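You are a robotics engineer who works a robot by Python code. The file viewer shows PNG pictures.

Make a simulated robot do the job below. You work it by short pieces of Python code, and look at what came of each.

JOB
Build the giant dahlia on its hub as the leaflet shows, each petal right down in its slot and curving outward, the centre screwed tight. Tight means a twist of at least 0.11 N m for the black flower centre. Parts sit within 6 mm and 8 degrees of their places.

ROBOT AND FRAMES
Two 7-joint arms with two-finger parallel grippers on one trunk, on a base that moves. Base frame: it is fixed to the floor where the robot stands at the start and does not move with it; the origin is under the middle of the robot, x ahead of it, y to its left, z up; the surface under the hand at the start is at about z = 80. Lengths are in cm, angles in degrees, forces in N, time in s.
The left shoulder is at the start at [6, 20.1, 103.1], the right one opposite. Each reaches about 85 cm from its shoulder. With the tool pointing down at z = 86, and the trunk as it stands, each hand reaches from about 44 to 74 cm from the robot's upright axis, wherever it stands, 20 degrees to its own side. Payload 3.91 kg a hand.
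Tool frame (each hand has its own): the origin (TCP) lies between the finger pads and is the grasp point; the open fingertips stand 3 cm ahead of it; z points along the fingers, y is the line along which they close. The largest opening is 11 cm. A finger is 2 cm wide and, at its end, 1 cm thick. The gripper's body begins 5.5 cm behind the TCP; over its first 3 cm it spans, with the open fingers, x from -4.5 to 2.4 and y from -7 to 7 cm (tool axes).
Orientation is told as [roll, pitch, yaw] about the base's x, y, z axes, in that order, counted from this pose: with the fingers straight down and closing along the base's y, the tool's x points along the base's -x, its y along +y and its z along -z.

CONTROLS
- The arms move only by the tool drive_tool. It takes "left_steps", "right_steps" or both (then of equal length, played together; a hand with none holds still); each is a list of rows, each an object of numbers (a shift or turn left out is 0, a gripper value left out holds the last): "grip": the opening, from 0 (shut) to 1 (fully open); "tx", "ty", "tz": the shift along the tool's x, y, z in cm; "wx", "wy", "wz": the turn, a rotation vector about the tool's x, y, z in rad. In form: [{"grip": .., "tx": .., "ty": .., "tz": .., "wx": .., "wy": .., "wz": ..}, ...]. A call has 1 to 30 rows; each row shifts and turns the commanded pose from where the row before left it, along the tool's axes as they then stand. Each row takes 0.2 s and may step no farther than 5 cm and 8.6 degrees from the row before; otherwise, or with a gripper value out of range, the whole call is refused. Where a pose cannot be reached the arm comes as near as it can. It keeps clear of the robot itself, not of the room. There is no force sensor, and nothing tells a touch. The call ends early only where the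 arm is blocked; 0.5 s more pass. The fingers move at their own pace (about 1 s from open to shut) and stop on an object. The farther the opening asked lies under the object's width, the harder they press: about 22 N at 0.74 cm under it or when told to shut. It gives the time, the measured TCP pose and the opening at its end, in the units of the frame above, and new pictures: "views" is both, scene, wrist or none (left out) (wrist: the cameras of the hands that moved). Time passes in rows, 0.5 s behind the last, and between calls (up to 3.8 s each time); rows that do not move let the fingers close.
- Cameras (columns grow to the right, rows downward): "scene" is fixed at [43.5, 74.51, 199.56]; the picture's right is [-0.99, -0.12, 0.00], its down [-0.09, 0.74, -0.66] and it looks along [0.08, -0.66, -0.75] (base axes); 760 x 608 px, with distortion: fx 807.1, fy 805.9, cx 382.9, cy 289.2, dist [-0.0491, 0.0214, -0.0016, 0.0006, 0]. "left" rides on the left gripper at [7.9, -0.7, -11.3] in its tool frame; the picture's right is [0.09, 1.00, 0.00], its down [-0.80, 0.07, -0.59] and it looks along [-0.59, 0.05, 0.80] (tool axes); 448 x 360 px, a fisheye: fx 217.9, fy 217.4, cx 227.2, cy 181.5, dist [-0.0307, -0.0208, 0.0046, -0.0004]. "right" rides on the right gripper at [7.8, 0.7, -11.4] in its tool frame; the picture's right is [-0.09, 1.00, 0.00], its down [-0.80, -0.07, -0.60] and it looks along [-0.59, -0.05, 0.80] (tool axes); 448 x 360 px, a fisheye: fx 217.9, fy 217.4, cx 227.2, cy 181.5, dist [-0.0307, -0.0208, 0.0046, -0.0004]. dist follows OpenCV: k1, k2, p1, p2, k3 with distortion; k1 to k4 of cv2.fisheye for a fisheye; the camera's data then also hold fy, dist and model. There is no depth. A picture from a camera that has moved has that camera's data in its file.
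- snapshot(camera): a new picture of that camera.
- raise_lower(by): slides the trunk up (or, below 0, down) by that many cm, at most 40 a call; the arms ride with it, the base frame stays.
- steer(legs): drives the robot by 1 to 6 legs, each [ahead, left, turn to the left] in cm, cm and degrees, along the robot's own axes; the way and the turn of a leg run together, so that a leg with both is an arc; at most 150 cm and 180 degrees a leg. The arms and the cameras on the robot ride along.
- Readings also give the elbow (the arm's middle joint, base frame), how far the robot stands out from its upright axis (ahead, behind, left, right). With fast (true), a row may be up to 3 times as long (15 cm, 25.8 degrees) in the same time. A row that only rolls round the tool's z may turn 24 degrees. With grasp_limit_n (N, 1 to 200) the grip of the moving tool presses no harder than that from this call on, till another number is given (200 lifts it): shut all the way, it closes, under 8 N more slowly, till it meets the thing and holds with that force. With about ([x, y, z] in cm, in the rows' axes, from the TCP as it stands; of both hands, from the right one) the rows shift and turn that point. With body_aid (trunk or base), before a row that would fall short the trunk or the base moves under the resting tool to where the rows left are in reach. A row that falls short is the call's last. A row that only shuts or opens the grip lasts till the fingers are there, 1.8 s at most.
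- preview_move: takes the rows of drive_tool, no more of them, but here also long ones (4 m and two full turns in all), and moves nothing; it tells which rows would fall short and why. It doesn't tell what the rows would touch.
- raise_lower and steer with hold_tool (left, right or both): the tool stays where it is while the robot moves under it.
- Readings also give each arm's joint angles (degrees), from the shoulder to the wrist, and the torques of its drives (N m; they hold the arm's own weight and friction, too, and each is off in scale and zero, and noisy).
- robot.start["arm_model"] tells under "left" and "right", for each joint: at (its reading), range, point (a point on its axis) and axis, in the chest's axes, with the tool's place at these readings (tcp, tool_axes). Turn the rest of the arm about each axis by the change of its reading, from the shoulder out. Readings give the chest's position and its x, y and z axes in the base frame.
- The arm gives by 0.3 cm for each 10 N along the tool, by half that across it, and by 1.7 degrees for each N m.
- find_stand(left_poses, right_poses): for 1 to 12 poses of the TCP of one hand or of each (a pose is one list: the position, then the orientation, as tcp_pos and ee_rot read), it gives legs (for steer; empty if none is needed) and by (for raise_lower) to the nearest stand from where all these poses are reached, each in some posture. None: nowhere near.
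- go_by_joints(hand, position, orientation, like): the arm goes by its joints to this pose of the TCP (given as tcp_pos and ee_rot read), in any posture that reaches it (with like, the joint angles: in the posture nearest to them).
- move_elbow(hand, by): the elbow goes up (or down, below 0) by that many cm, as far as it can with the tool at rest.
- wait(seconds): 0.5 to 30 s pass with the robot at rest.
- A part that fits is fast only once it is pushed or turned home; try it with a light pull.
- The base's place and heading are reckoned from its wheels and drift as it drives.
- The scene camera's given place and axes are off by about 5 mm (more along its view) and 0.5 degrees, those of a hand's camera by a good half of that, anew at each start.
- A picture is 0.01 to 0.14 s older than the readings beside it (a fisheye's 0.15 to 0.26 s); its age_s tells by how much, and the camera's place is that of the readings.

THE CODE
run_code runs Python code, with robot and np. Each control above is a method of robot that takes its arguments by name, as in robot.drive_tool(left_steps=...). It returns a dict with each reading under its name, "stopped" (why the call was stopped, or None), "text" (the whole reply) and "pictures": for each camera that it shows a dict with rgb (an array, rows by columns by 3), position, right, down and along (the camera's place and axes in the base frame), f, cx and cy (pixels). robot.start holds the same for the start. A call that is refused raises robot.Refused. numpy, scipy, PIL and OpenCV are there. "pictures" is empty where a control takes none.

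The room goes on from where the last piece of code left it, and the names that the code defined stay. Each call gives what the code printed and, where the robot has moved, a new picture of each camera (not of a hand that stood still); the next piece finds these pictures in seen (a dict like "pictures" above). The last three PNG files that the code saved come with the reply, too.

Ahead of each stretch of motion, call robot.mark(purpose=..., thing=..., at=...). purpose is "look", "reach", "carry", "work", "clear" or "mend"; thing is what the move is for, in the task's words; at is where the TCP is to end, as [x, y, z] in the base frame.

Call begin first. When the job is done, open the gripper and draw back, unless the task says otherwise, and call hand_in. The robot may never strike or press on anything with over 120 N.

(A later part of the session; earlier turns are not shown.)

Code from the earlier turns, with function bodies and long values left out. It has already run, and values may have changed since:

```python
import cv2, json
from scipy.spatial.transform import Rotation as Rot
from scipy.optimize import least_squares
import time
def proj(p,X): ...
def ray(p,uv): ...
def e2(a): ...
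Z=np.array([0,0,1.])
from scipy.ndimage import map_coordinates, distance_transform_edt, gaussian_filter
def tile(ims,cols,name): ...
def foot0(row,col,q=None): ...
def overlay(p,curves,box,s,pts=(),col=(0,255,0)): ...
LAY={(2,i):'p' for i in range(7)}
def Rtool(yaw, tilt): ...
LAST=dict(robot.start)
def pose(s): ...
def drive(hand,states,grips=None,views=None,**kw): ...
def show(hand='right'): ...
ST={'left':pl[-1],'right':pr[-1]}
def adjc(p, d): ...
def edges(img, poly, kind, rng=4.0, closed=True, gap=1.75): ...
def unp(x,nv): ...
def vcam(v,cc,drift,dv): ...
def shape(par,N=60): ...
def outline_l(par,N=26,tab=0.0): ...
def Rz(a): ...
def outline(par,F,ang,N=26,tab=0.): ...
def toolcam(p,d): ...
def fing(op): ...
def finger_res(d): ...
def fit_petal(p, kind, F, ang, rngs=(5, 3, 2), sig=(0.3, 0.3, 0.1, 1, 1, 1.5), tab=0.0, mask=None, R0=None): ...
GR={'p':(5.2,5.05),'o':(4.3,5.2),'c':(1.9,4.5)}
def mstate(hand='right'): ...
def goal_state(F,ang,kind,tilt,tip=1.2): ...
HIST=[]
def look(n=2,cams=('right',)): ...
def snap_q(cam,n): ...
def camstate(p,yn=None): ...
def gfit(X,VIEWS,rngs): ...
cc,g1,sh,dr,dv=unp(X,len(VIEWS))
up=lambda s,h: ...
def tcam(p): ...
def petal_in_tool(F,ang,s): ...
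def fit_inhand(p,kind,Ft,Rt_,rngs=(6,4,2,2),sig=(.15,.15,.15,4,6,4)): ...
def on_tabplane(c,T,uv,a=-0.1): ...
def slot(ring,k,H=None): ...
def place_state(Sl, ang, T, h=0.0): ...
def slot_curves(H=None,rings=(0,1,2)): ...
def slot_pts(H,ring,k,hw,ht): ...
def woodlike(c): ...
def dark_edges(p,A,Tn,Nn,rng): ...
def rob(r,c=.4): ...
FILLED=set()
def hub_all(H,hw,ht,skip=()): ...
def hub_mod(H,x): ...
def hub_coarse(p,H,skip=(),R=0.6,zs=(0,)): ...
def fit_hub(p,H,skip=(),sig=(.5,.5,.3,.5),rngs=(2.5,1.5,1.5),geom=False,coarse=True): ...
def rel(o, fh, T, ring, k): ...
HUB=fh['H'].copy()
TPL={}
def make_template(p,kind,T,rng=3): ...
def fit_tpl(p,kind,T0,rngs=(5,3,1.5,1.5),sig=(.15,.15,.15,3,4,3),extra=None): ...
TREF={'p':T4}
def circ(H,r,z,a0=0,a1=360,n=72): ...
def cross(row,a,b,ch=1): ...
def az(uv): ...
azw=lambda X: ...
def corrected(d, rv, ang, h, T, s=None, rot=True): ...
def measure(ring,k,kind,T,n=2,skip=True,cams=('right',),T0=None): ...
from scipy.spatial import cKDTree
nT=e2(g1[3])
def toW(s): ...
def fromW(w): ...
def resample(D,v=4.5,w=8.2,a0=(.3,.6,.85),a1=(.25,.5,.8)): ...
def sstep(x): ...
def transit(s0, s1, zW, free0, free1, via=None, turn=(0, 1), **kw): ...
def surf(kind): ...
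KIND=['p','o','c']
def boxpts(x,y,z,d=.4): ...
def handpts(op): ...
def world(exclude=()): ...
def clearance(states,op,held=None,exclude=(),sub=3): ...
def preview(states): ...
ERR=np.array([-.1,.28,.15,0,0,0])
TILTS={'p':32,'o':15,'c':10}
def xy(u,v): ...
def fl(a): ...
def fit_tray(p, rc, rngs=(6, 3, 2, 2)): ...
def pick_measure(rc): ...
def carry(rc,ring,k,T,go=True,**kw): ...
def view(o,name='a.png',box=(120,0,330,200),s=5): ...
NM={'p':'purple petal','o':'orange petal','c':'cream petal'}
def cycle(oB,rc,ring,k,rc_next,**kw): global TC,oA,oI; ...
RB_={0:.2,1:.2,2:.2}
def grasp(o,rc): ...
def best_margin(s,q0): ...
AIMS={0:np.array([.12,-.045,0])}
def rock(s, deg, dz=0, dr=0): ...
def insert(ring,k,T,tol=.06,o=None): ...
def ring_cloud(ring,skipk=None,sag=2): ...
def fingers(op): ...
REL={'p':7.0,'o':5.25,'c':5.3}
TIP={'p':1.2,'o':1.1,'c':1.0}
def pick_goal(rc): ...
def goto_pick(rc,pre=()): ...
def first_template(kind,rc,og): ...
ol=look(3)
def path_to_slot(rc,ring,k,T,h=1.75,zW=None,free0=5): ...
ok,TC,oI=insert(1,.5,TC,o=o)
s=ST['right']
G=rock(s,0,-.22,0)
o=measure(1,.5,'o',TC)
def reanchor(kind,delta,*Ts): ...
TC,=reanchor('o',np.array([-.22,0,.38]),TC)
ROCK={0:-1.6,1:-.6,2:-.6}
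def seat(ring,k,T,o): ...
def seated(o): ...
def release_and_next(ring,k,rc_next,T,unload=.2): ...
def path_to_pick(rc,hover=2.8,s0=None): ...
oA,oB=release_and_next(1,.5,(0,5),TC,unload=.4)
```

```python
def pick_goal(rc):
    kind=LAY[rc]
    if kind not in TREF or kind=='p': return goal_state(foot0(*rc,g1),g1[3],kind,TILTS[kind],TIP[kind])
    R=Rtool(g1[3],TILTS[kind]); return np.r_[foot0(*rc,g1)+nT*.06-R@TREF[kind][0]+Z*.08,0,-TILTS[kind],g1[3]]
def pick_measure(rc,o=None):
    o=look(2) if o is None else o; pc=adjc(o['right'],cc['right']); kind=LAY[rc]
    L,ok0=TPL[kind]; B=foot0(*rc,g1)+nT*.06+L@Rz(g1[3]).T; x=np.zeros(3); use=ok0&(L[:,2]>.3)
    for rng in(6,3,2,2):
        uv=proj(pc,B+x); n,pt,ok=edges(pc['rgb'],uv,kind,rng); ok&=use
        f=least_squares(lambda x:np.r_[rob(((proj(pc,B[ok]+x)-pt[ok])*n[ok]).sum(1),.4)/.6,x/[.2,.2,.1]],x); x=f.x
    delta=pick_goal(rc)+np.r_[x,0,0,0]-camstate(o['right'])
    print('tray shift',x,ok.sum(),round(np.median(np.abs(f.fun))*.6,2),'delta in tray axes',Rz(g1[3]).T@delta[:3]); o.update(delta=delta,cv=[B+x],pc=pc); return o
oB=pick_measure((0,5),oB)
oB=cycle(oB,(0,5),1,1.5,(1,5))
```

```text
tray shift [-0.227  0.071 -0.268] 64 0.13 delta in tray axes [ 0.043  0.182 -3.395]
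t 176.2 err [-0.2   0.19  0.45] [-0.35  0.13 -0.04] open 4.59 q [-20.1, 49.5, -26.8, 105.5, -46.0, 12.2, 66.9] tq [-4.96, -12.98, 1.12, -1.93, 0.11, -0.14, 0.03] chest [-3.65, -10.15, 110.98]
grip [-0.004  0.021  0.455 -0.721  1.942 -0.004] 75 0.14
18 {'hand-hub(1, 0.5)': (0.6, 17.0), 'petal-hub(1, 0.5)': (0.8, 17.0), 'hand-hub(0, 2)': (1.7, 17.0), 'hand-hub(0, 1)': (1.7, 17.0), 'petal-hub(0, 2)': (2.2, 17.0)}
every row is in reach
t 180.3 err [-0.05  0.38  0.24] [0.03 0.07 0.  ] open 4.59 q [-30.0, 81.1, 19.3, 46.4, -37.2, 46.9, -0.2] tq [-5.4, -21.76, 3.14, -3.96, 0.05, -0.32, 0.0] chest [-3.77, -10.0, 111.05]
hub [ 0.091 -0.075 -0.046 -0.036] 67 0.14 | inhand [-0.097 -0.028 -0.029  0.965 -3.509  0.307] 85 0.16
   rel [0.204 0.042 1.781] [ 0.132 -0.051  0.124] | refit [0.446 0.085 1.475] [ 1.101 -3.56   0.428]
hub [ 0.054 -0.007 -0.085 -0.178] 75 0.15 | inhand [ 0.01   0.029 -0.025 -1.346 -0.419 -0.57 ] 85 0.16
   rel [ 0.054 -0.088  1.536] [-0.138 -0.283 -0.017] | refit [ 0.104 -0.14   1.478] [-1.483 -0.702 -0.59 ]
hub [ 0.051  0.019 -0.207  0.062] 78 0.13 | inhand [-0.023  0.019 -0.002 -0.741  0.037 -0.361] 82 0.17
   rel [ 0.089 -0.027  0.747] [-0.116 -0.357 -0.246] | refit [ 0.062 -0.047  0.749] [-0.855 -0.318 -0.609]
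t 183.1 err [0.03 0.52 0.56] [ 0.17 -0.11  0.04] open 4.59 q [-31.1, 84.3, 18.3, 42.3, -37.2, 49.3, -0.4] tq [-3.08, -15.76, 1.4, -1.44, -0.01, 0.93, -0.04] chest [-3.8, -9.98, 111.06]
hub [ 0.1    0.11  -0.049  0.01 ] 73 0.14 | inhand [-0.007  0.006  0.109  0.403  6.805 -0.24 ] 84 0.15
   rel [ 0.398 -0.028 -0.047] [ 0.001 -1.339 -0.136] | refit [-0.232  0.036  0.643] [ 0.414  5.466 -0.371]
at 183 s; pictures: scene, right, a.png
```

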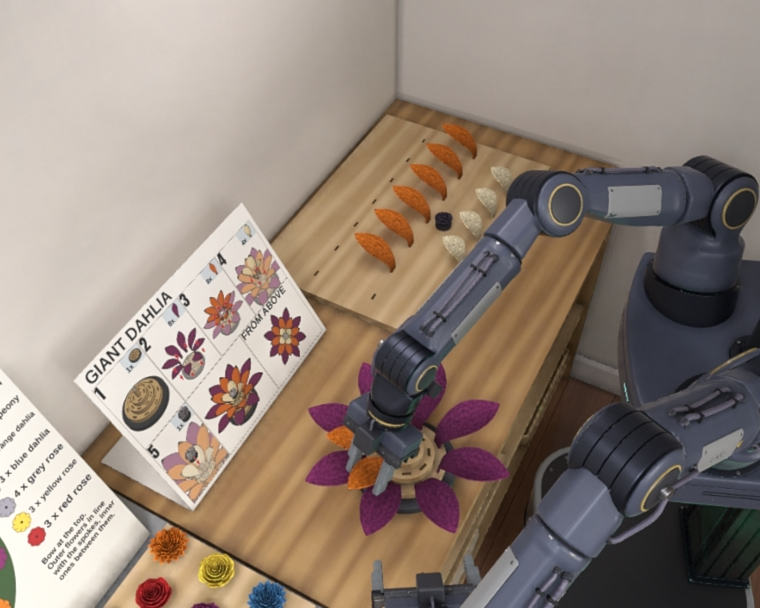

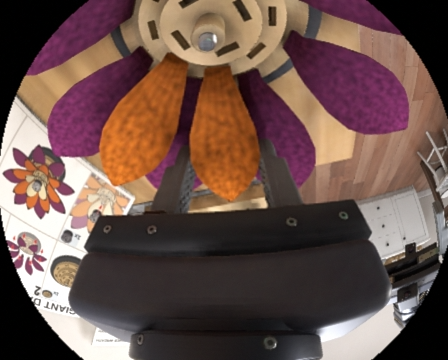

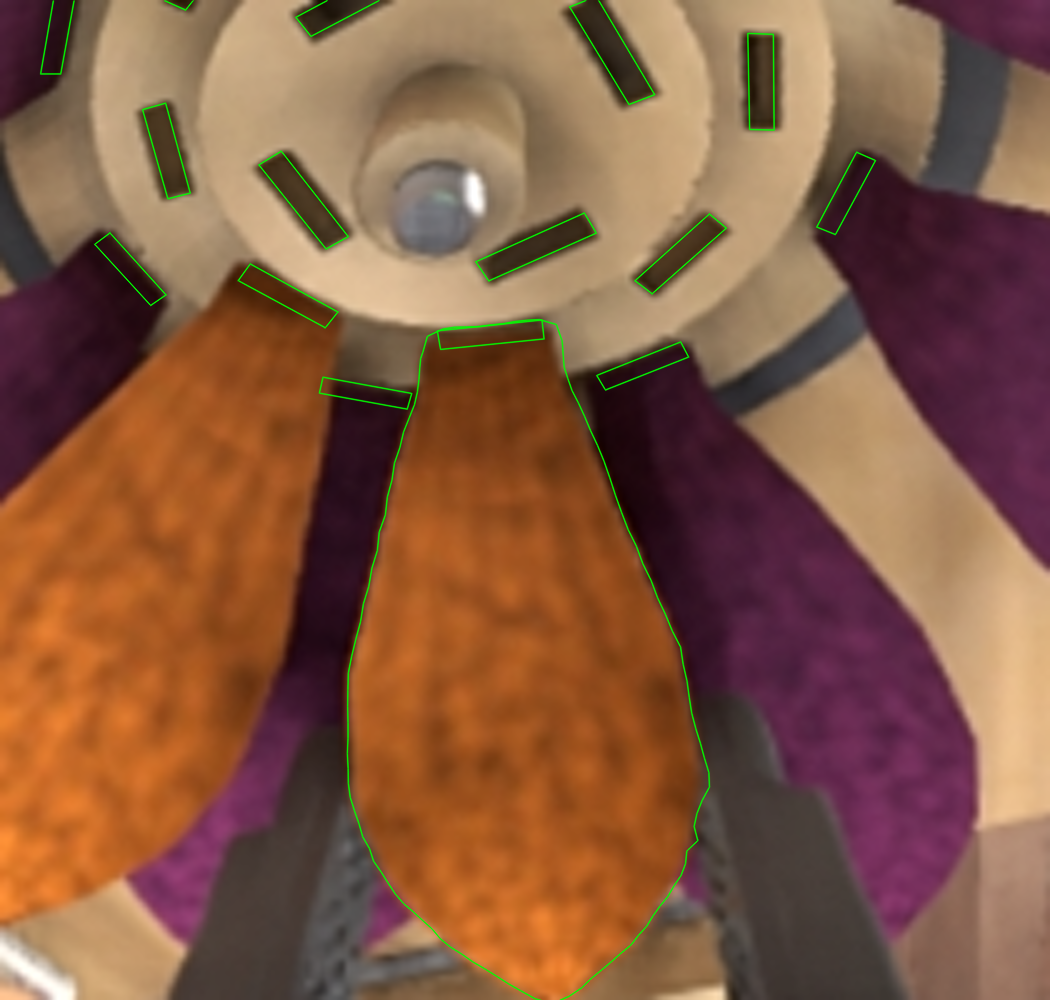

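```python
oL=look(3,('right','left'))
tile([overlay(h['right'],[],(190,45,250,90),11) for h in HIST[-6:-1]]+[overlay(oA['right'],[],(190,45,250,90),11)],3,'a.png')
tile([overlay(h['right'],[],(180,140,280,210),6) for h in HIST[-6:-1]]+[overlay(oA['right'],[],(180,140,280,210),6)],3,'b.png')
```

```text
at 183 s; pictures: a.png, b.png
```

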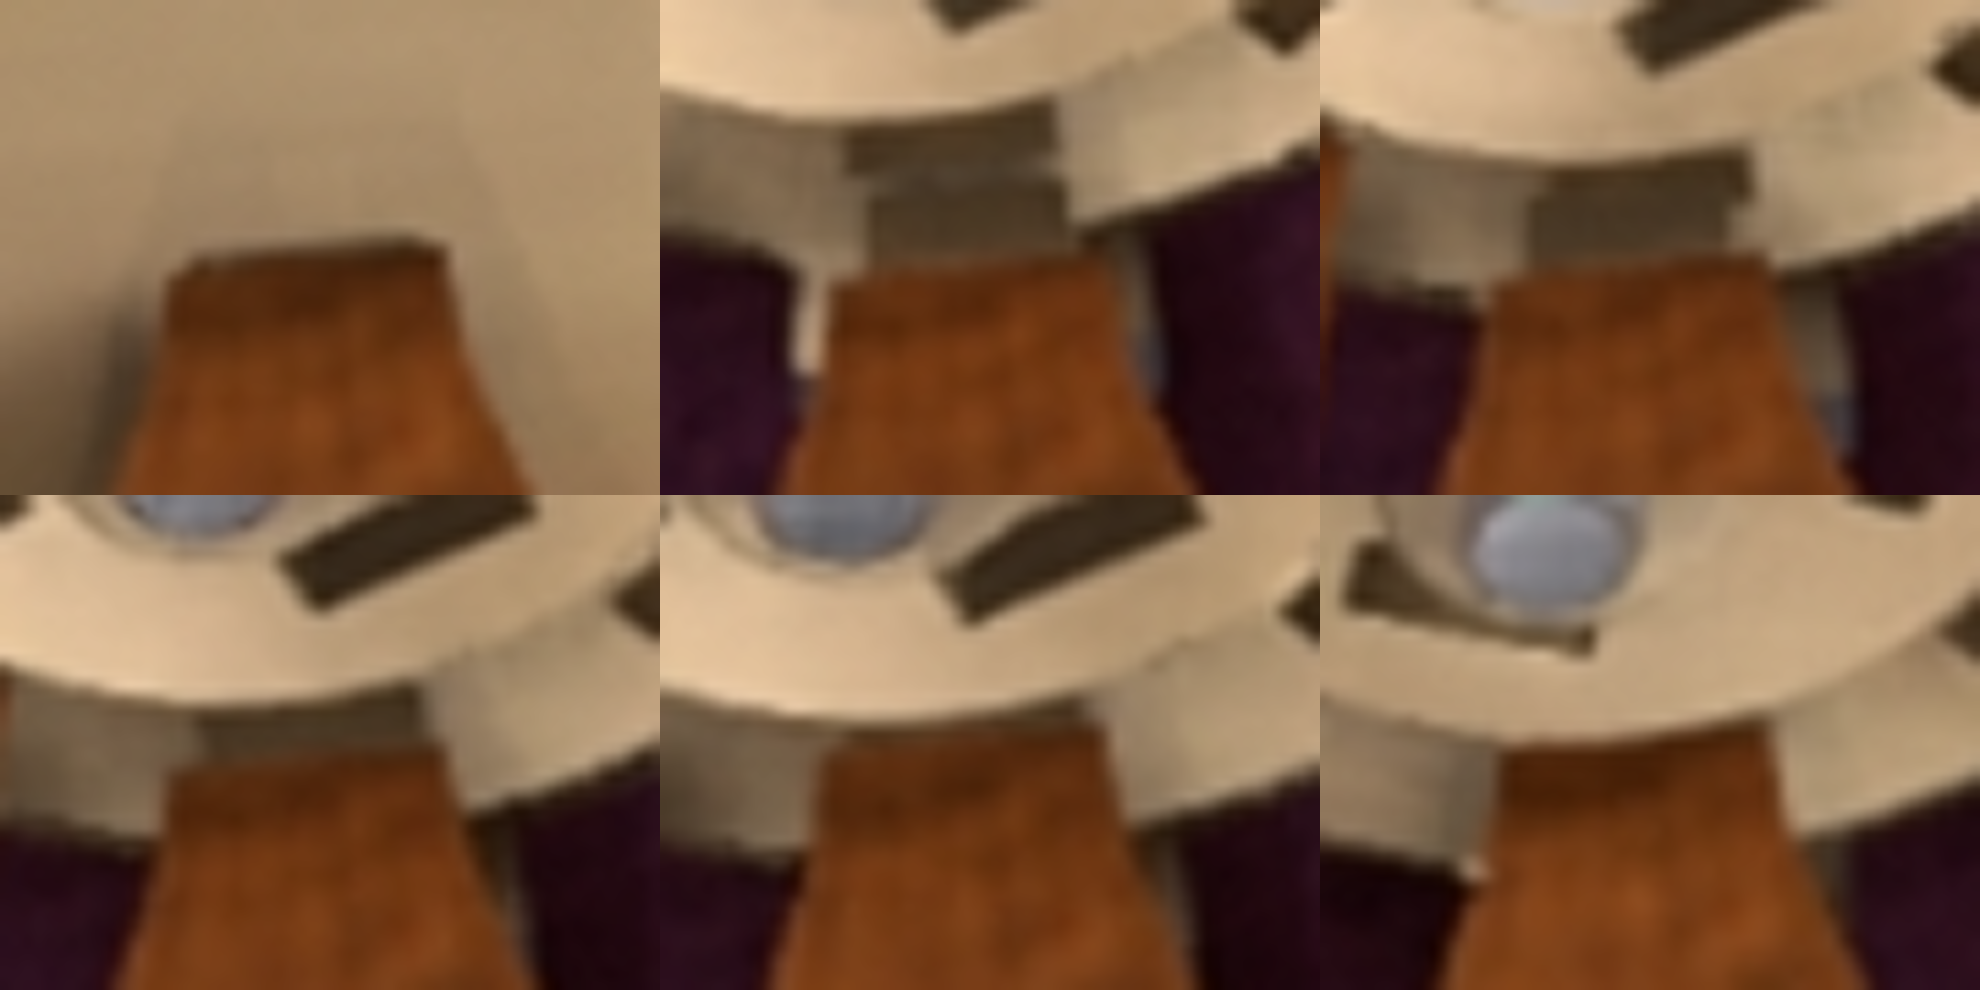

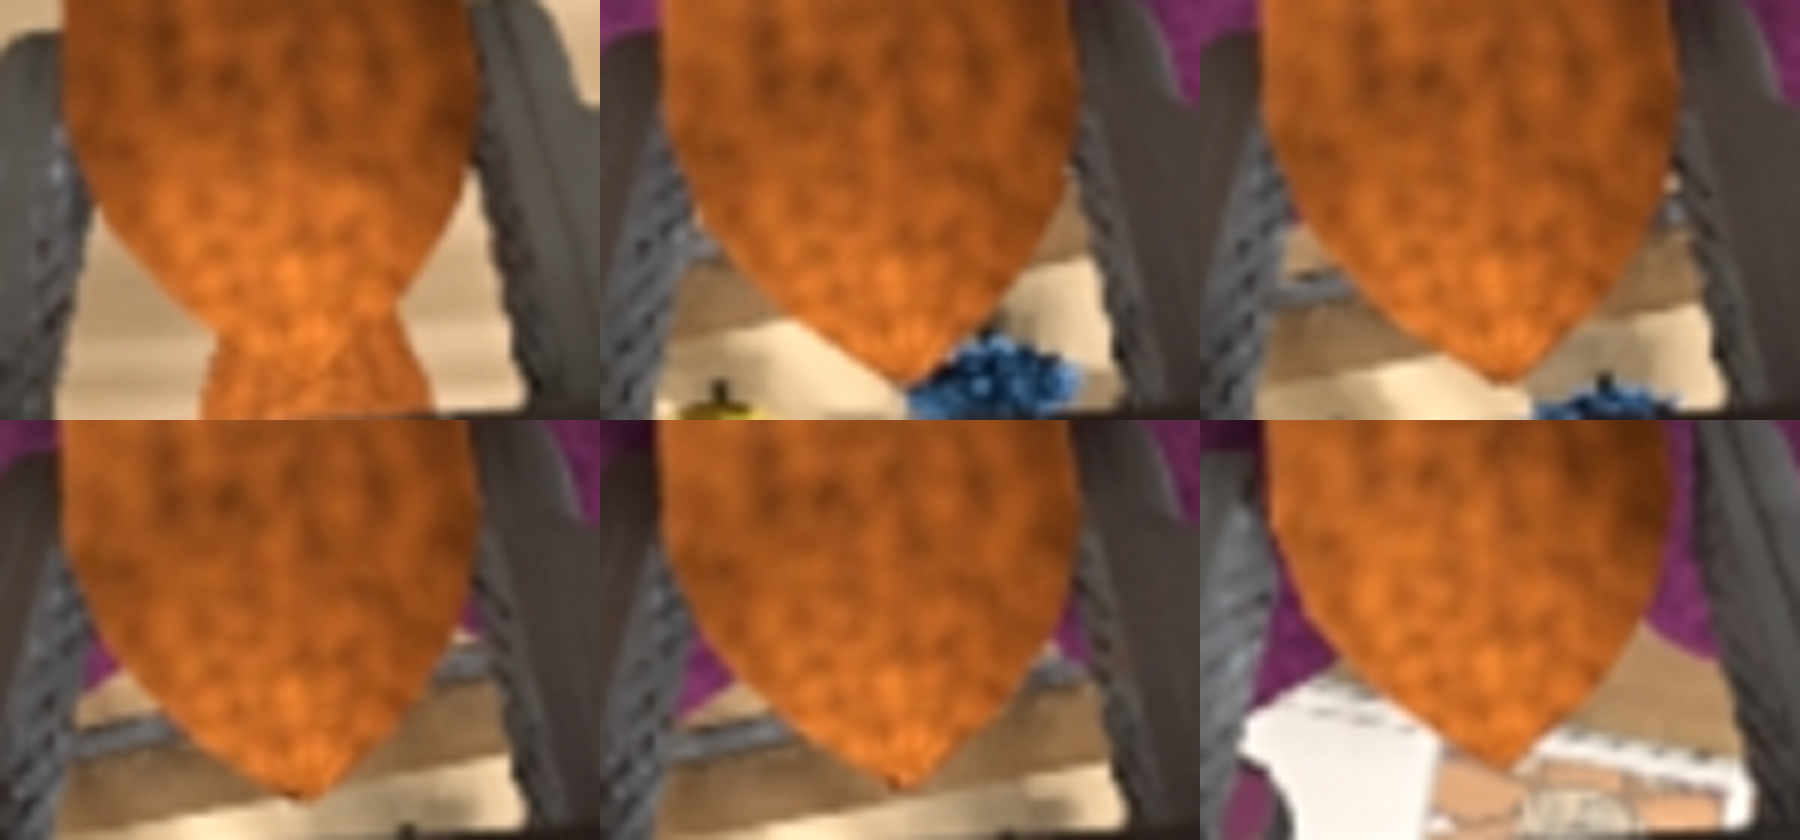

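```python
from scipy.ndimage import binary_erosion
TEX={}
def bandpass(rgb,mask):
    g=np.log(rgb.astype(np.float32)@np.array([.6,.3,.1],np.float32)+4); m=mask.astype(np.float32)
    nc=lambda s:gaussian_filter(g*m,s)/np.maximum(gaussian_filter(m,s),1e-3)
    return nc(.7)-nc(2.6)
def polymask(uv,er):
    m=np.zeros((360,448),np.uint8); cv2.fillPoly(m,[np.round(uv*16).astype(np.int32)],1,shift=4)
    return binary_erosion(m,iterations=er)
def make_tex(p,kind,T):
    c=tcam(p); L=TPL[kind][0]; uvo=proj(c,T[0]+L@T[1].T); bp=bandpass(p['rgb'],polymask(uvo,2)); v,u=np.where(polymask(uvo,4))
    S_=np.concatenate([np.linspace(L[i],L[100-i],21) for i in range(50)]+[np.linspace(L[-11],L[-3],21)])
    W=T[0]+S_@T[1].T; d=np.linalg.norm(W-c['position'],axis=1); uv=proj(c,W)
    dd,j=cKDTree(uv).query(np.c_[u,v],6); w=1/(dd+.3)**2; dist=(d[j]*w).sum(1)/w.sum(1)
    X=c['position']+ray(c,np.c_[u,v])*dist[:,None]; TEX[kind]=((X-T[0])@T[1],bp[v,u])
def fit_tex(p,kind,T0,sig=(.2,.15,.25,3,4,3),c=None):
    X,ref=TEX[kind]; L=TPL[kind][0]; piv=np.array([GR[kind][0],0,GR[kind][1]]); c=tcam(p) if c is None else c; x=np.zeros(6); sig=np.array(sig)
    def T(x):
        R=T0[1]@Rot.from_rotvec(np.radians(x[3:])).as_matrix(); return T0[0]+T0[1]@(piv+x[:3])-R@piv,R
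    for it in range(2):
        t=T(x); bp=bandpass(p['rgb'],polymask(proj(c,t[0]+L@t[1].T),2))
        from scipy.ndimage import spline_filter
        bs=spline_filter(bp)
        def val(x):
            t=T(x); uv=proj(c,t[0]+X@t[1].T); return map_coordinates(bs,[uv[:,1],uv[:,0]],order=3,prefilter=False)
        def rs(x):
            v=val(x); r=(v/v.std()-ref/ref.std()); return np.r_[rob(r,.6)/1.5,x/sig]
        f=least_squares(rs,x,x_scale=sig,diff_step=None); x=f.x
    return dict(x=x,T=T(x),ncc=float(np.corrcoef(val(x),ref)[0,1]),sd=np.sqrt(np.diag(np.linalg.inv(f.jac.T@f.jac))))
make_tex(ol['right'],'o',TREF['o'])
def rel_T(T,T0,kind):
    piv=np.array([GR[kind][0],0,GR[kind][1]])
    return np.r_[T0[1].T@(T[0]+T[1]@piv-T0[0])-piv,np.degrees(Rot.from_matrix(T0[1].T@T[1]).as_rotvec())]
i0=[i for i,h in enumerate(HIST) if h is ol][0]
for i in list(range(i0-1,i0+7))+list(range(len(HIST)-6,len(HIST))):
    h=HIST[i]; fe=fit_tpl(h['right'],'o',TREF['o']); t0=time.time(); f=fit_tex(h['right'],'o',fe['T'])
    print(i,'edge',rel_T(fe['T'],TREF['o'],'o'),'tex',rel_T(f['T'],TREF['o'],'o'),round(f['ncc'],2),f['T'][0])
print(f['sd'],time.time()-t0)
```

```text
77 edge [-0.031  0.001  0.025 -0.036  0.477  0.024] tex [ 0.015 -0.001 -0.017 -0.028  0.121  0.006] 0.99 [ 6.223 -0.036  4.723]
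78 edge [-0.     0.     0.003 -0.036  0.039 -0.033] tex [-0.     0.     0.    -0.001  0.    -0.   ] 1.0 [ 6.224 -0.032  4.715]
79 edge [-0.085  0.002  0.009 -0.105 -0.798  0.025] tex [ 0.005 -0.    -0.003 -0.11   0.009 -0.064] 0.98 [ 6.22  -0.038  4.718]
80 edge [-0.09   0.01   0.028 -0.217 -0.551  0.048] tex [ 0.004 -0.001 -0.001 -0.032  0.026 -0.034] 0.98 [ 6.222 -0.034  4.714]
81 edge [-0.098  0.003  0.02  -0.029 -0.741  0.091] tex [ 0.002 -0.     0.001 -0.027  0.047 -0.027] 0.98 [ 6.223 -0.033  4.709]
82 edge [-0.107 -0.005  0.006 -0.003 -1.2   -0.08 ] tex [ 0.018 -0.002 -0.018 -0.039  0.096 -0.035] 0.98 [ 6.219 -0.035  4.727]
83 edge [-0.106 -0.005  0.012 -0.019 -0.953 -0.108] tex [ 0.025 -0.003 -0.028 -0.029  0.103 -0.014] 0.98 [ 6.216 -0.036  4.739]
84 edge [ 0.093 -0.014 -0.105 -0.078 -0.123 -0.338] tex [ 0.241 -0.013 -0.171  0.075  1.019 -0.111] 0.97 [ 6.121 -0.028  4.849]
86 edge [-0.004  0.021  0.455 -0.721  1.942 -0.004] tex [ 0.033  0.003  0.366 -0.509  0.018 -0.012] 0.99 [ 6.057 -0.078  4.386]
87 edge [-0.103 -0.007  0.416  0.232 -1.851  0.317] tex [ 0.012  0.003  0.394 -0.282 -0.739  0.117] 0.98 [ 6.023 -0.067  4.436]
88 edge [-0.093  0.023  0.396 -1.127 -2.129 -0.266] tex [ 0.011  0.004  0.393 -0.37  -0.791  0.066] 0.98 [ 6.021 -0.07   4.441]
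89 edge [-0.12   0.01   0.425 -0.469 -1.464 -0.069] tex [ 0.018  0.004  0.385 -0.396 -0.305  0.037] 0.98 [ 6.046 -0.07   4.398]
90 edge [-0.114  0.     0.54   0.591  5.177  0.103] tex [ 0.103 -0.     0.278 -0.333  2.595  0.126] 0.98 [ 6.165 -0.077  4.203]
91 edge [-0.126 -0.     0.544  0.534  4.965  0.031] tex [ 0.101 -0.     0.28  -0.338  2.632  0.108] 0.98 [ 6.168 -0.076  4.196]
[0.015 0.004 0.012 0.292 0.204 0.212] 0.48143982887268066
at 183 s; pictures: none, as the robot has not moved
```

```python
for i,k in((81,.5),(82,.5),(83,.5),(84,.5),(87,1.5),(88,1.5),(89,1.5),(90,1.5)):
    h=HIST[i]; f=fit_tex(h['right'],'o',TREF['o'] if i<85 else fit_tex(HIST[86]['right'],'o',fit_tpl(HIST[86]['right'],'o',TREF['o'])['T'])['T']); h['tx']=f
    print(i,*rel(h,h['fh'],f['T'],1,k),round(f['ncc'],2))
```

```text
81 [ 0.077 -0.061  1.173] [0.256 0.718 0.291] 0.98
82 [ 0.073 -0.046  0.062] [ 0.232 -0.465  0.228] 0.98
83 [ 0.075 -0.045  0.036] [ 0.189 -0.508  0.279] 0.98
84 [ 0.128 -0.038  0.016] [0.228 0.363 0.199] 0.97
87 [0.481 0.06  1.507] [ 0.561 -2.726  0.224] 0.98
88 [ 0.094 -0.115  1.562] [-0.749  0.5   -0.252] 0.98
89 [ 0.089 -0.054  0.805] [-0.76   0.915 -0.518] 0.98
90 [ 0.219 -0.06   0.143] [-0.59   2.794 -0.338] 0.98
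at 183 s; pictures: none, as the robot has not moved
```

```python
def measure(ring,k,kind,T,n=2,skip=True,cams=('right',)):
    o=look(n,cams); pc=adjc(o['right'],cc['right'])
    fh=fit_hub(pc,HUB,skip=[(ring,k)] if skip else ()); ft=inhand(o['right'],kind,T)
    d,rv=rel(o,fh,T,ring,k); d2,rv2=rel(o,fh,ft['T'],ring,k)
    print('hub',fh['x'][:4],fh['n'],round(fh['med'],2),'| inhand',ft['x'],round(ft['ncc'],2)); print('   rel',d,rv,'| refit',d2,rv2)
    o.update(fh=fh,ft=ft,d=d,rv=rv,d2=d2,rv2=rv2); return o
def inhand(p,kind,T):
    f=fit_tex(p,kind,T)
    if f['ncc']<.9:
        fe=fit_tpl(p,kind,T,sig=(.2,.2,.2,1.5,1.5,3)); g=fit_tex(p,kind,fe['T'])
        if g['ncc']>f['ncc']: f=g
    f['x']=rel_T(f['T'],T,kind); f['W']=f['T'][0]+TPL[kind][0]@f['T'][1].T; f['n']=80; f['med']=0; return f
TC=HIST[88]['tx']['T']
robot.mark(purpose='work',thing='orange petal',at=fl(ST['right'][:3]))
s=ST['right']; G=rock(s,-1.0,.15,-.35); drive('right',[(s+G)/2,G,G]); show(); o=measure(1,1.5,'o',TC)
```

```text
t 184.1 err [0.11 0.48 0.67] [ 0.54 -0.27 -0.03] open 4.59 q [-30.4, 82.5, 17.9, 46.2, -37.7, 46.1, 0.8] tq [-2.63, -16.59, 1.09, -0.74, -0.07, 1.25, -0.12] chest [-3.79, -9.97, 111.05]
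hub [0.246 0.213 0.011 0.043] 78 0.17 | inhand [ 0.058 -0.002 -0.053  0.042  2.257  0.021] 0.98
   rel [ 0.253 -0.062 -0.096] [-0.608 -2.011 -0.43 ] | refit [ 0.097 -0.059  0.035] [-0.558  0.246 -0.421]
at 184 s; pictures: scene, right
```

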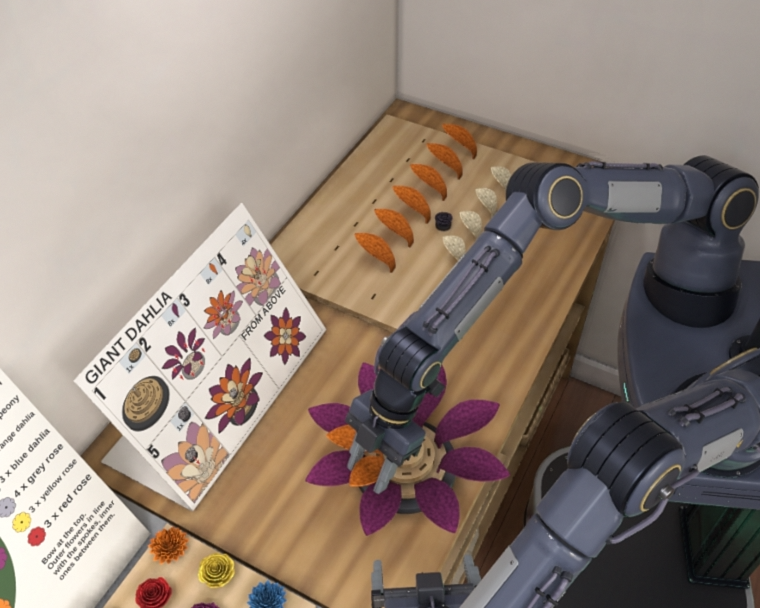

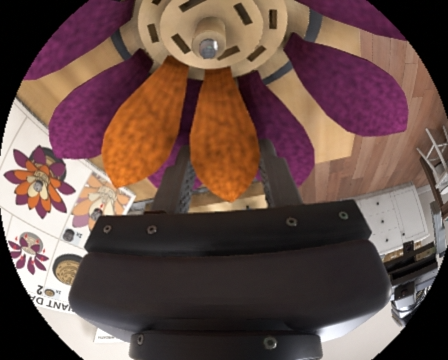

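```python
UPB={'o':.15,'c':0.}
def pick_measure(rc,o=None):
    o=look(2) if o is None else o; pc=adjc(o['right'],cc['right']); kind=LAY[rc]
    L,ok0=TPL[kind]; F=foot0(*rc,g1)+nT*.06; B=F+L@Rz(g1[3]).T; x=np.zeros(3); use=ok0&(L[:,2]>.3)
    for rng in(6,3,2):
        uv=proj(pc,B+x); n,pt,ok=edges(pc['rgb'],uv,kind,rng); ok&=use
        f=least_squares(lambda x:np.r_[rob(((proj(pc,B[ok]+x)-pt[ok])*n[ok]).sum(1),.4)/.6,x/[.2,.2,.05]],x); x=f.x
    cs=camstate(o['right']); T0=petal_in_tool(F+x,g1[3],cs)
    ft=fit_tex(o['right'],kind,T0,sig=(.2,.2,.2,.4,.4,.4)); P,R=pose(cs); x2=P+R@ft['T'][0]-F
    piv=np.array([GR[kind][0],0,GR[kind][1]]); Tr=TREF[kind]
    delta=np.r_[R@(ft['T'][0]+ft['T'][1]@piv-(Tr[0]+Tr[1]@piv)*[1,0,1])+Z*UPB[kind],0,0,0]
    print('tray shift edge',x,'tex',x2,round(ft['ncc'],2),'delta in tray axes',Rz(g1[3]).T@delta[:3])
    if ft['ncc']<.75: print('CHECK pick'); return None
    o.update(delta=delta,cv=[B+x2],pc=pc); return o
def cycle(oB,rc,ring,k,rc_next,**kw):
    global TC,oI,oA
    kind=LAY[rc]; op=grasp(oB,rc)
    og=look(2); ft=inhand(og['right'],kind,TREF[kind]); print('grip',ft['x'],round(ft['ncc'],2)); TC=ft['T']
    if ft['ncc']<.9 or np.abs(ft['x'][3:]).max()>5 or abs(ft['x'][2])>.4: print('CHECK grip'); return None
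    if carry(rc,ring,k,TC,**kw) is None: return None
    ok,TC,oI=insert(ring,k,TC)
    if not ok: view(oI,box=(120,0,330,210)); return None
    oA,oB=release_and_next(ring,k,rc_next,TC); view(oA,box=(120,0,330,210)); return oB
def seated(o): return o['d2'][2]<.1
s=ST['right']; drive('right',[rock(s,.6,.3,.2)])
oA,oB=release_and_next(1,1.5,(1,5),TC,unload=.2); view(oA,box=(120,0,330,210))
```

```text
hub [0.081 0.187 0.003 0.045] 83 0.13 | inhand [ 0.27   0.011 -0.19   0.656  1.499  0.424] 0.98
   rel [-0.029 -0.107  0.108] [-0.634 -1.017 -0.455] | refit [ 0.103 -0.072  0.045] [ 0.024  0.482 -0.033]
   open 5.29 side 0.01
19 {'hand-tray(1, 5)': (1.1, 14.0), 'hand-tray(1, 4)': (1.8, 14.0), 'hand-hub(1, 0.5)': (2.1, 0.0), 'hand-hub(1, 1.5)': (2.7, 0.0)} every row is in reach
t 189.7 err [-0.02  0.1   0.34] [ 0.12  0.06 -0.15] open 6.03 q [-2.6, 52.0, -10.6, 79.3, -35.3, 30.7, 43.4] tq [-5.59, -17.07, 1.44, -4.33, -0.14, -0.21, 0.01] chest [-3.72, -10.17, 111.04]
tray shift edge [-0.105 -0.075  0.075] tex [-0.171 -0.046  0.27 ] 0.96 delta in tray axes [-0.21  -0.015 -2.697]
at 190 s; pictures: scene, right, a.png
```

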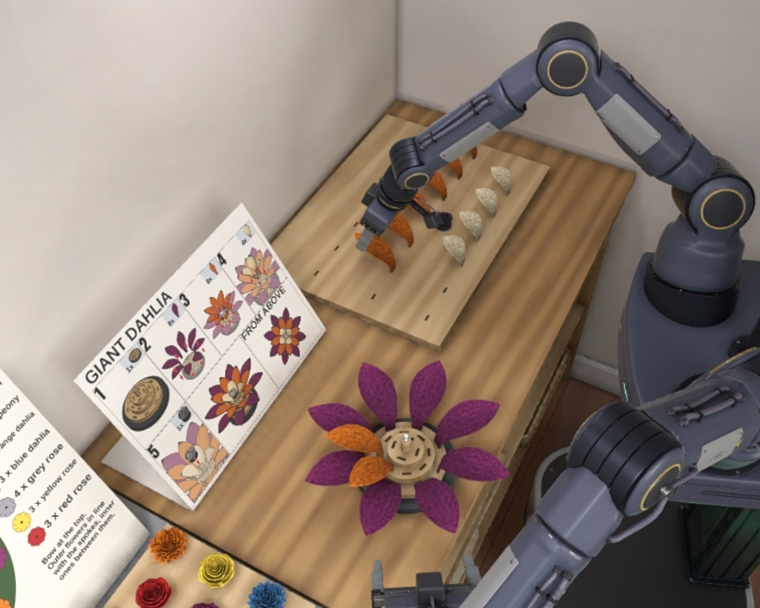

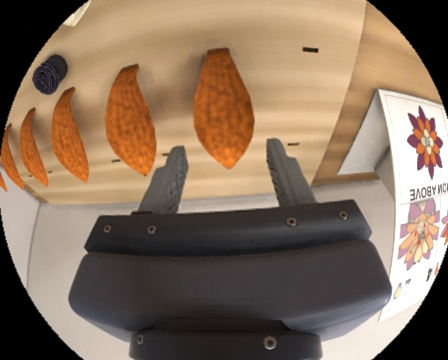

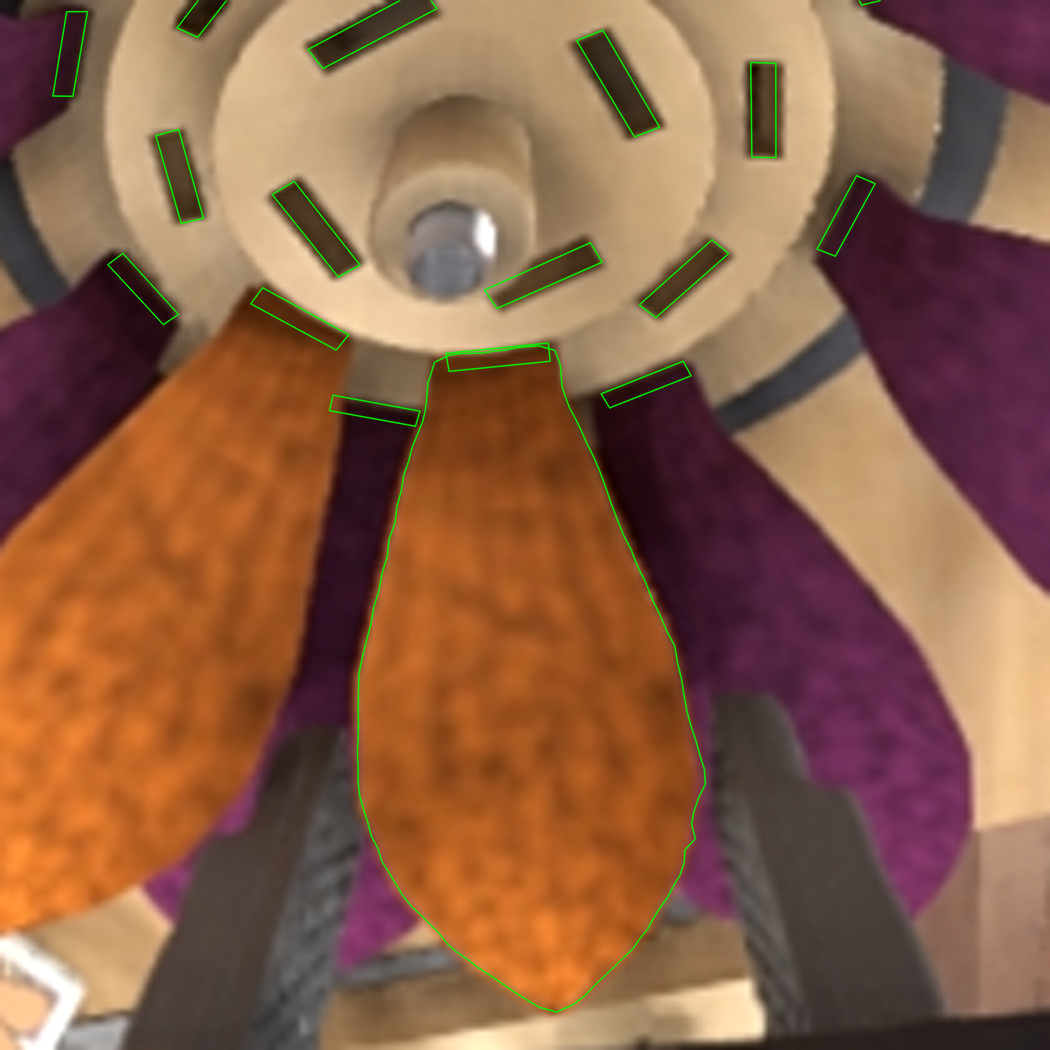

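```python
AIMS[1]=np.array([.11,-.05,0]); OUTB={0:.08,1:.04,2:.02}; ROCK[1]=-1.0
def seat(ring,k,T,o):
    kind=KIND[ring]; h=o['d'][2]-.04; s=ST['right']
    robot.mark(purpose='work',thing=NM[kind],at=fl(up(s,-h)[:3]))
    dr=float(np.clip(AIMS[ring][0]-.06-o['d'][0],-.3,0.05))
    G=rock(s,ROCK[ring],-h-.08,dr)
    drive('right',[s+(G-s)*f for f in(.4,.8,1,1)]); show(); o=measure(ring,k,kind,T)
    if .085<o['d2'][2]<.45:
        s=ST['right']; lean=float(np.clip(o['rv2'][1],0,4)); G=rock(s,-.4*lean,-max(o['d2'][2]-.08*lean,.0)-.08,-.08*lean)
        drive('right',[(s+G)/2,G,G]); show(); o=measure(ring,k,kind,T)
    return o
def insert(ring,k,T,tol=.06,o=None):
    kind=KIND[ring]; AIM=AIMS[ring]; ang=slot(ring,k)[1]; out=np.r_[e2(ang),0,0,0]*OUTB[ring]
    if o is None: o=measure(ring,k,kind,T)
    T=o['ft']['T']; d,rv=o['d2'],o['rv2']
    if o['fh']['n']<20 or o['fh']['med']>.3 or o['ft']['ncc']<.9 or np.abs(d[:2]).max()>.8 or np.abs(rv).max()>6: print('CHECK'); return None,T,o
    for it in range(3):
        if np.abs((d-AIM)[:2]).max()<(tol if it==0 else .12) and np.abs(rv).max()<1.6 and d[2]<1.8: break
        G=corrected(d-AIM,rv*.85,ang,1.48,T,rot=np.abs(rv).max()>.9); s=ST['right']
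        drive('right',[s+(G-s)*np.array([.8,.8,.6,.8,.8,.8]),G,G]); o=measure(ring,k,kind,T); d,rv=o['d2'],o['rv2']
    h1=min(1.45,d[2]); G1=corrected(d-AIM,rv,ang,h1,T,rot=False)
    drive('right',[G1,up(G1,1.1-h1)+out*.25,up(G1,.8-h1)+out*.75,up(G1,.6-h1)+out,up(G1,.6-h1)+out]); o=measure(ring,k,kind,T)
    if not(o['d2'][2]<1.0 and abs(o['ft']['x'][4])<3): show(); print('NOT IN'); return None,T,o
    o=seat(ring,k,T,o)
    return seated(o),T,o
oB=cycle(oB,(1,5),1,2.5,(1,4))
```

```text
t 192.3 err [-0.27  0.17  0.26] [ 0.14 -0.16 -0.12] open 4.59 q [-3.0, 54.8, -12.6, 80.2, -36.1, 26.6, 45.6] tq [-5.91, -15.99, 1.18, -3.31, -0.07, -0.02, 0.03] chest [-3.73, -10.16, 111.04]
grip [ 0.182 -0.001  0.067  0.426 -0.138  0.103] 0.98
23 {'hand-hub(1, 1.5)': (0.6, 22.0), 'petal-hub(1, 1.5)': (1.0, 22.0), 'hand-tray(1, 4)': (2.1, 0.0), 'hand-hub(0, 3)': (2.1, 22.0), 'petal-post': (2.1, 18.7)}
every row is in reach
t 197.6 err [-0.07  0.38  0.01] [-0.13 -0.09 -0.13] open 4.59 q [-26.0, 83.4, 33.2, 45.8, -36.3, 59.0, -46.3] tq [-5.57, -21.32, 4.47, -3.33, 0.31, -0.11, -0.03] chest [-3.73, -10.05, 111.01]
hub [ 0.061  0.18   0.03  -0.037] 59 0.09 | inhand [-0.019 -0.001  0.021  0.112 -0.489  0.121] 0.98
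   rel [ 0.235 -0.024  1.565] [-0.189 -0.014 -0.131] | refit [ 0.263 -0.024  1.546] [-0.078 -0.503 -0.01 ]
hub [ 0.069  0.132 -0.069  0.092] 61 0.14 | inhand [ 0.001  0.    -0.001 -0.023  0.001 -0.018] 0.98
   rel [ 0.033 -0.087  1.582] [-0.043 -0.559 -0.118] | refit [ 0.034 -0.087  1.581] [-0.065 -0.558 -0.136]
hub [ 0.014  0.267 -0.259  0.004] 63 0.1 | inhand [ 0.002  0.    -0.006 -0.039  0.476 -0.015] 0.98
   rel [ 0.094 -0.024  0.818] [-0.194 -0.439 -0.088] | refit [ 0.051 -0.026  0.851] [-0.232  0.036 -0.104]
t 200.7 err [-0.06  0.5   0.3 ] [-0.02 -0.16 -0.08] open 4.59 q [-24.9, 84.4, 33.1, 47.0, -36.3, 56.4, -46.9] tq [-4.34, -18.07, 3.15, -2.13, 0.08, 0.47, -0.01] chest [-3.75, -10.04, 111.02]
hub [0.072 0.117 0.054 0.139] 60 0.13 | inhand [ 0.045 -0.003 -0.065  0.008  2.169 -0.01 ] 0.98
   rel [ 0.234 -0.032 -0.051] [-0.133 -1.505 -0.154] | refit [ 0.076 -0.033  0.062] [-0.121  0.664 -0.167]
hub [ 0.155  0.218 -0.053  0.018] 62 0.12 | inhand [ 0.154  0.018 -0.047  0.052  1.961  0.056] 0.97
   rel [ 0.124 -0.044 -0.076] [-0.007 -1.501 -0.038] | refit [ 0.092 -0.026  0.04 ] [0.045 0.461 0.019]
   open 5.29 side 0.02
23 {'hand-tray(1, 4)': (1.1, 18.0), 'hand-tray(1, 3)': (1.8, 18.0), 'hand-hub(1, 1.5)': (3.3, 0.0), 'hand-hub(1, 2.5)': (3.5, 0.0), 'hand-post': (3.5, 2.0)} every row is in reach
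t 207.3 err [-0.14  0.25  0.29] [ 0.17 -0.07 -0.12] open 5.97 q [4.9, 46.7, -11.4, 84.6, -32.4, 25.8, 33.6] tq [-4.87, -16.47, 1.38, -3.62, -0.12, -0.36, -0.07] chest [-3.67, -10.18, 111.07]
tray shift edge [-0.169  0.063  0.267] tex [-0.287  0.121  0.525] 0.97 delta in tray axes [-0.073 -0.066 -2.413]
at 207 s; pictures: scene, right, a.png
```

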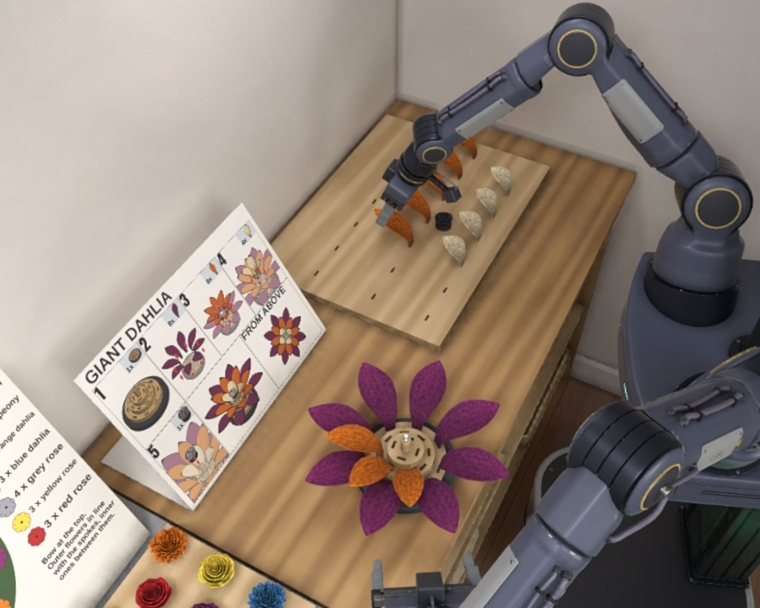

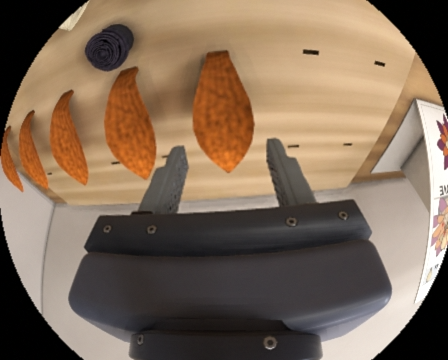

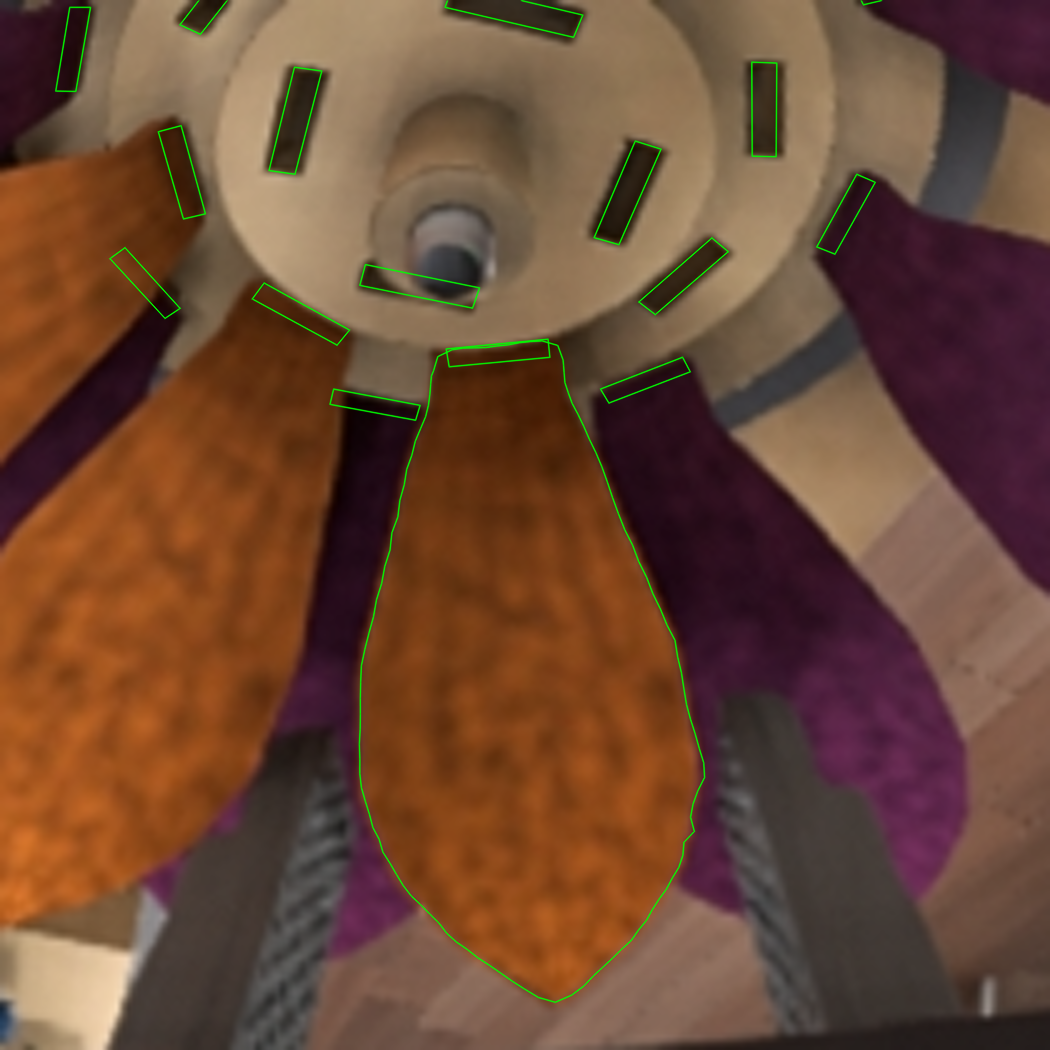

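```python
def ob(o): o['delta'][:3]+=nT*.12; return o
oB=cycle(ob(oB),(1,4),1,3.5,(1,3))
if oB is not None: oB=cycle(ob(oB),(1,3),1,4.5,(1,2))
```

```text
t 209.4 err [-0.09  0.34  0.28] [ 0.04  0.09 -0.19] open 4.63 q [5.2, 49.8, -12.6, 84.1, -32.8, 23.1, 34.5] tq [-5.44, -16.32, 1.48, -3.2, 0.02, -0.1, -0.02] chest [-3.67, -10.19, 111.07]
grip [-0.136  0.002 -0.123  0.269 -0.015  0.179] 0.98
28 {'hand-hub(1, 2.5)': (1.1, 27.0), 'petal-hub(1, 2.5)': (1.3, 27.0), 'hand-tray(1, 3)': (2.1, 0.3), 'hand-hub(0, 4)': (2.1, 27.0), 'petal-hub(0, 4)': (2.1, 27.0)}
every row is in reach
t 215.7 err [0.08 0.43 0.3 ] [-0.14 -0.1  -0.34] open 4.57 q [-23.4, 84.9, 41.8, 46.0, -38.0, 76.5, -87.6] tq [-5.47, -20.79, 4.78, -2.48, 0.48, 0.14, -0.05] chest [-3.73, -10.09, 110.96]
hub [-0.116  0.233  0.001 -0.133] 58 0.11 | inhand [-0.035 -0.011  0.024  0.176 -0.584 -0.195] 0.98
   rel [-0.011 -0.171  1.849] [-0.046  0.196 -0.289] | refit [ 0.009 -0.149  1.825] [ 0.129 -0.389 -0.484]
hub [-0.049  0.164 -0.075 -0.077] 56 0.1 | inhand [ 0.005  0.001 -0.006 -0.078 -0.077 -0.03 ] 0.98
   rel [ 0.15  -0.006  1.601] [-0.027 -0.447 -0.49 ] | refit [ 0.162 -0.011  1.588] [-0.105 -0.523 -0.521]
hub [-0.051  0.081 -0.084  0.017] 60 0.13 | inhand [ 0.032  0.007 -0.076 -0.116  1.922  0.12 ] 0.97
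   rel [ 0.234 -0.051  0.36 ] [ 0.102 -0.54  -0.595] | refit [ 0.088 -0.064  0.443] [-0.004  1.383 -0.473]
t 218.8 err [-0.12  0.41  0.27] [-0.14 -0.1   0.05] open 4.55 q [-22.6, 86.5, 41.6, 46.0, -37.9, 75.1, -88.8] tq [-4.3, -19.66, 3.79, -2.05, -0.03, -0.14, -0.15] chest [-3.76, -10.1, 110.97]
hub [-0.137  0.156  0.059  0.158] 63 0.13 | inhand [ 0.004  0.008 -0.045 -0.012  1.114  0.158] 0.97
   rel [ 0.097 -0.059  0.116] [ 0.085 -1.534 -0.421] | refit [-0.005 -0.065  0.161] [ 0.075 -0.42  -0.263]
t 219.6 err [-0.17  0.43  0.47] [0.05 0.01 0.01] open 4.55 q [-22.5, 86.5, 41.6, 46.1, -37.8, 74.9, -89.0] tq [-3.5, -17.81, 2.42, -2.49, -0.64, -0.09, -0.14] chest [-3.76, -9.97, 110.92]
hub [-0.052  0.201  0.007  0.149] 61 0.16 | inhand [ 0.017  0.006 -0.073 -0.008  2.093  0.14 ] 0.97
   rel [ 0.215 -0.06   0.014] [-0.049 -1.642 -0.328] | refit [ 0.035 -0.065  0.111] [-0.053  0.451 -0.188]
at 220 s; pictures: scene, right, a.png
```

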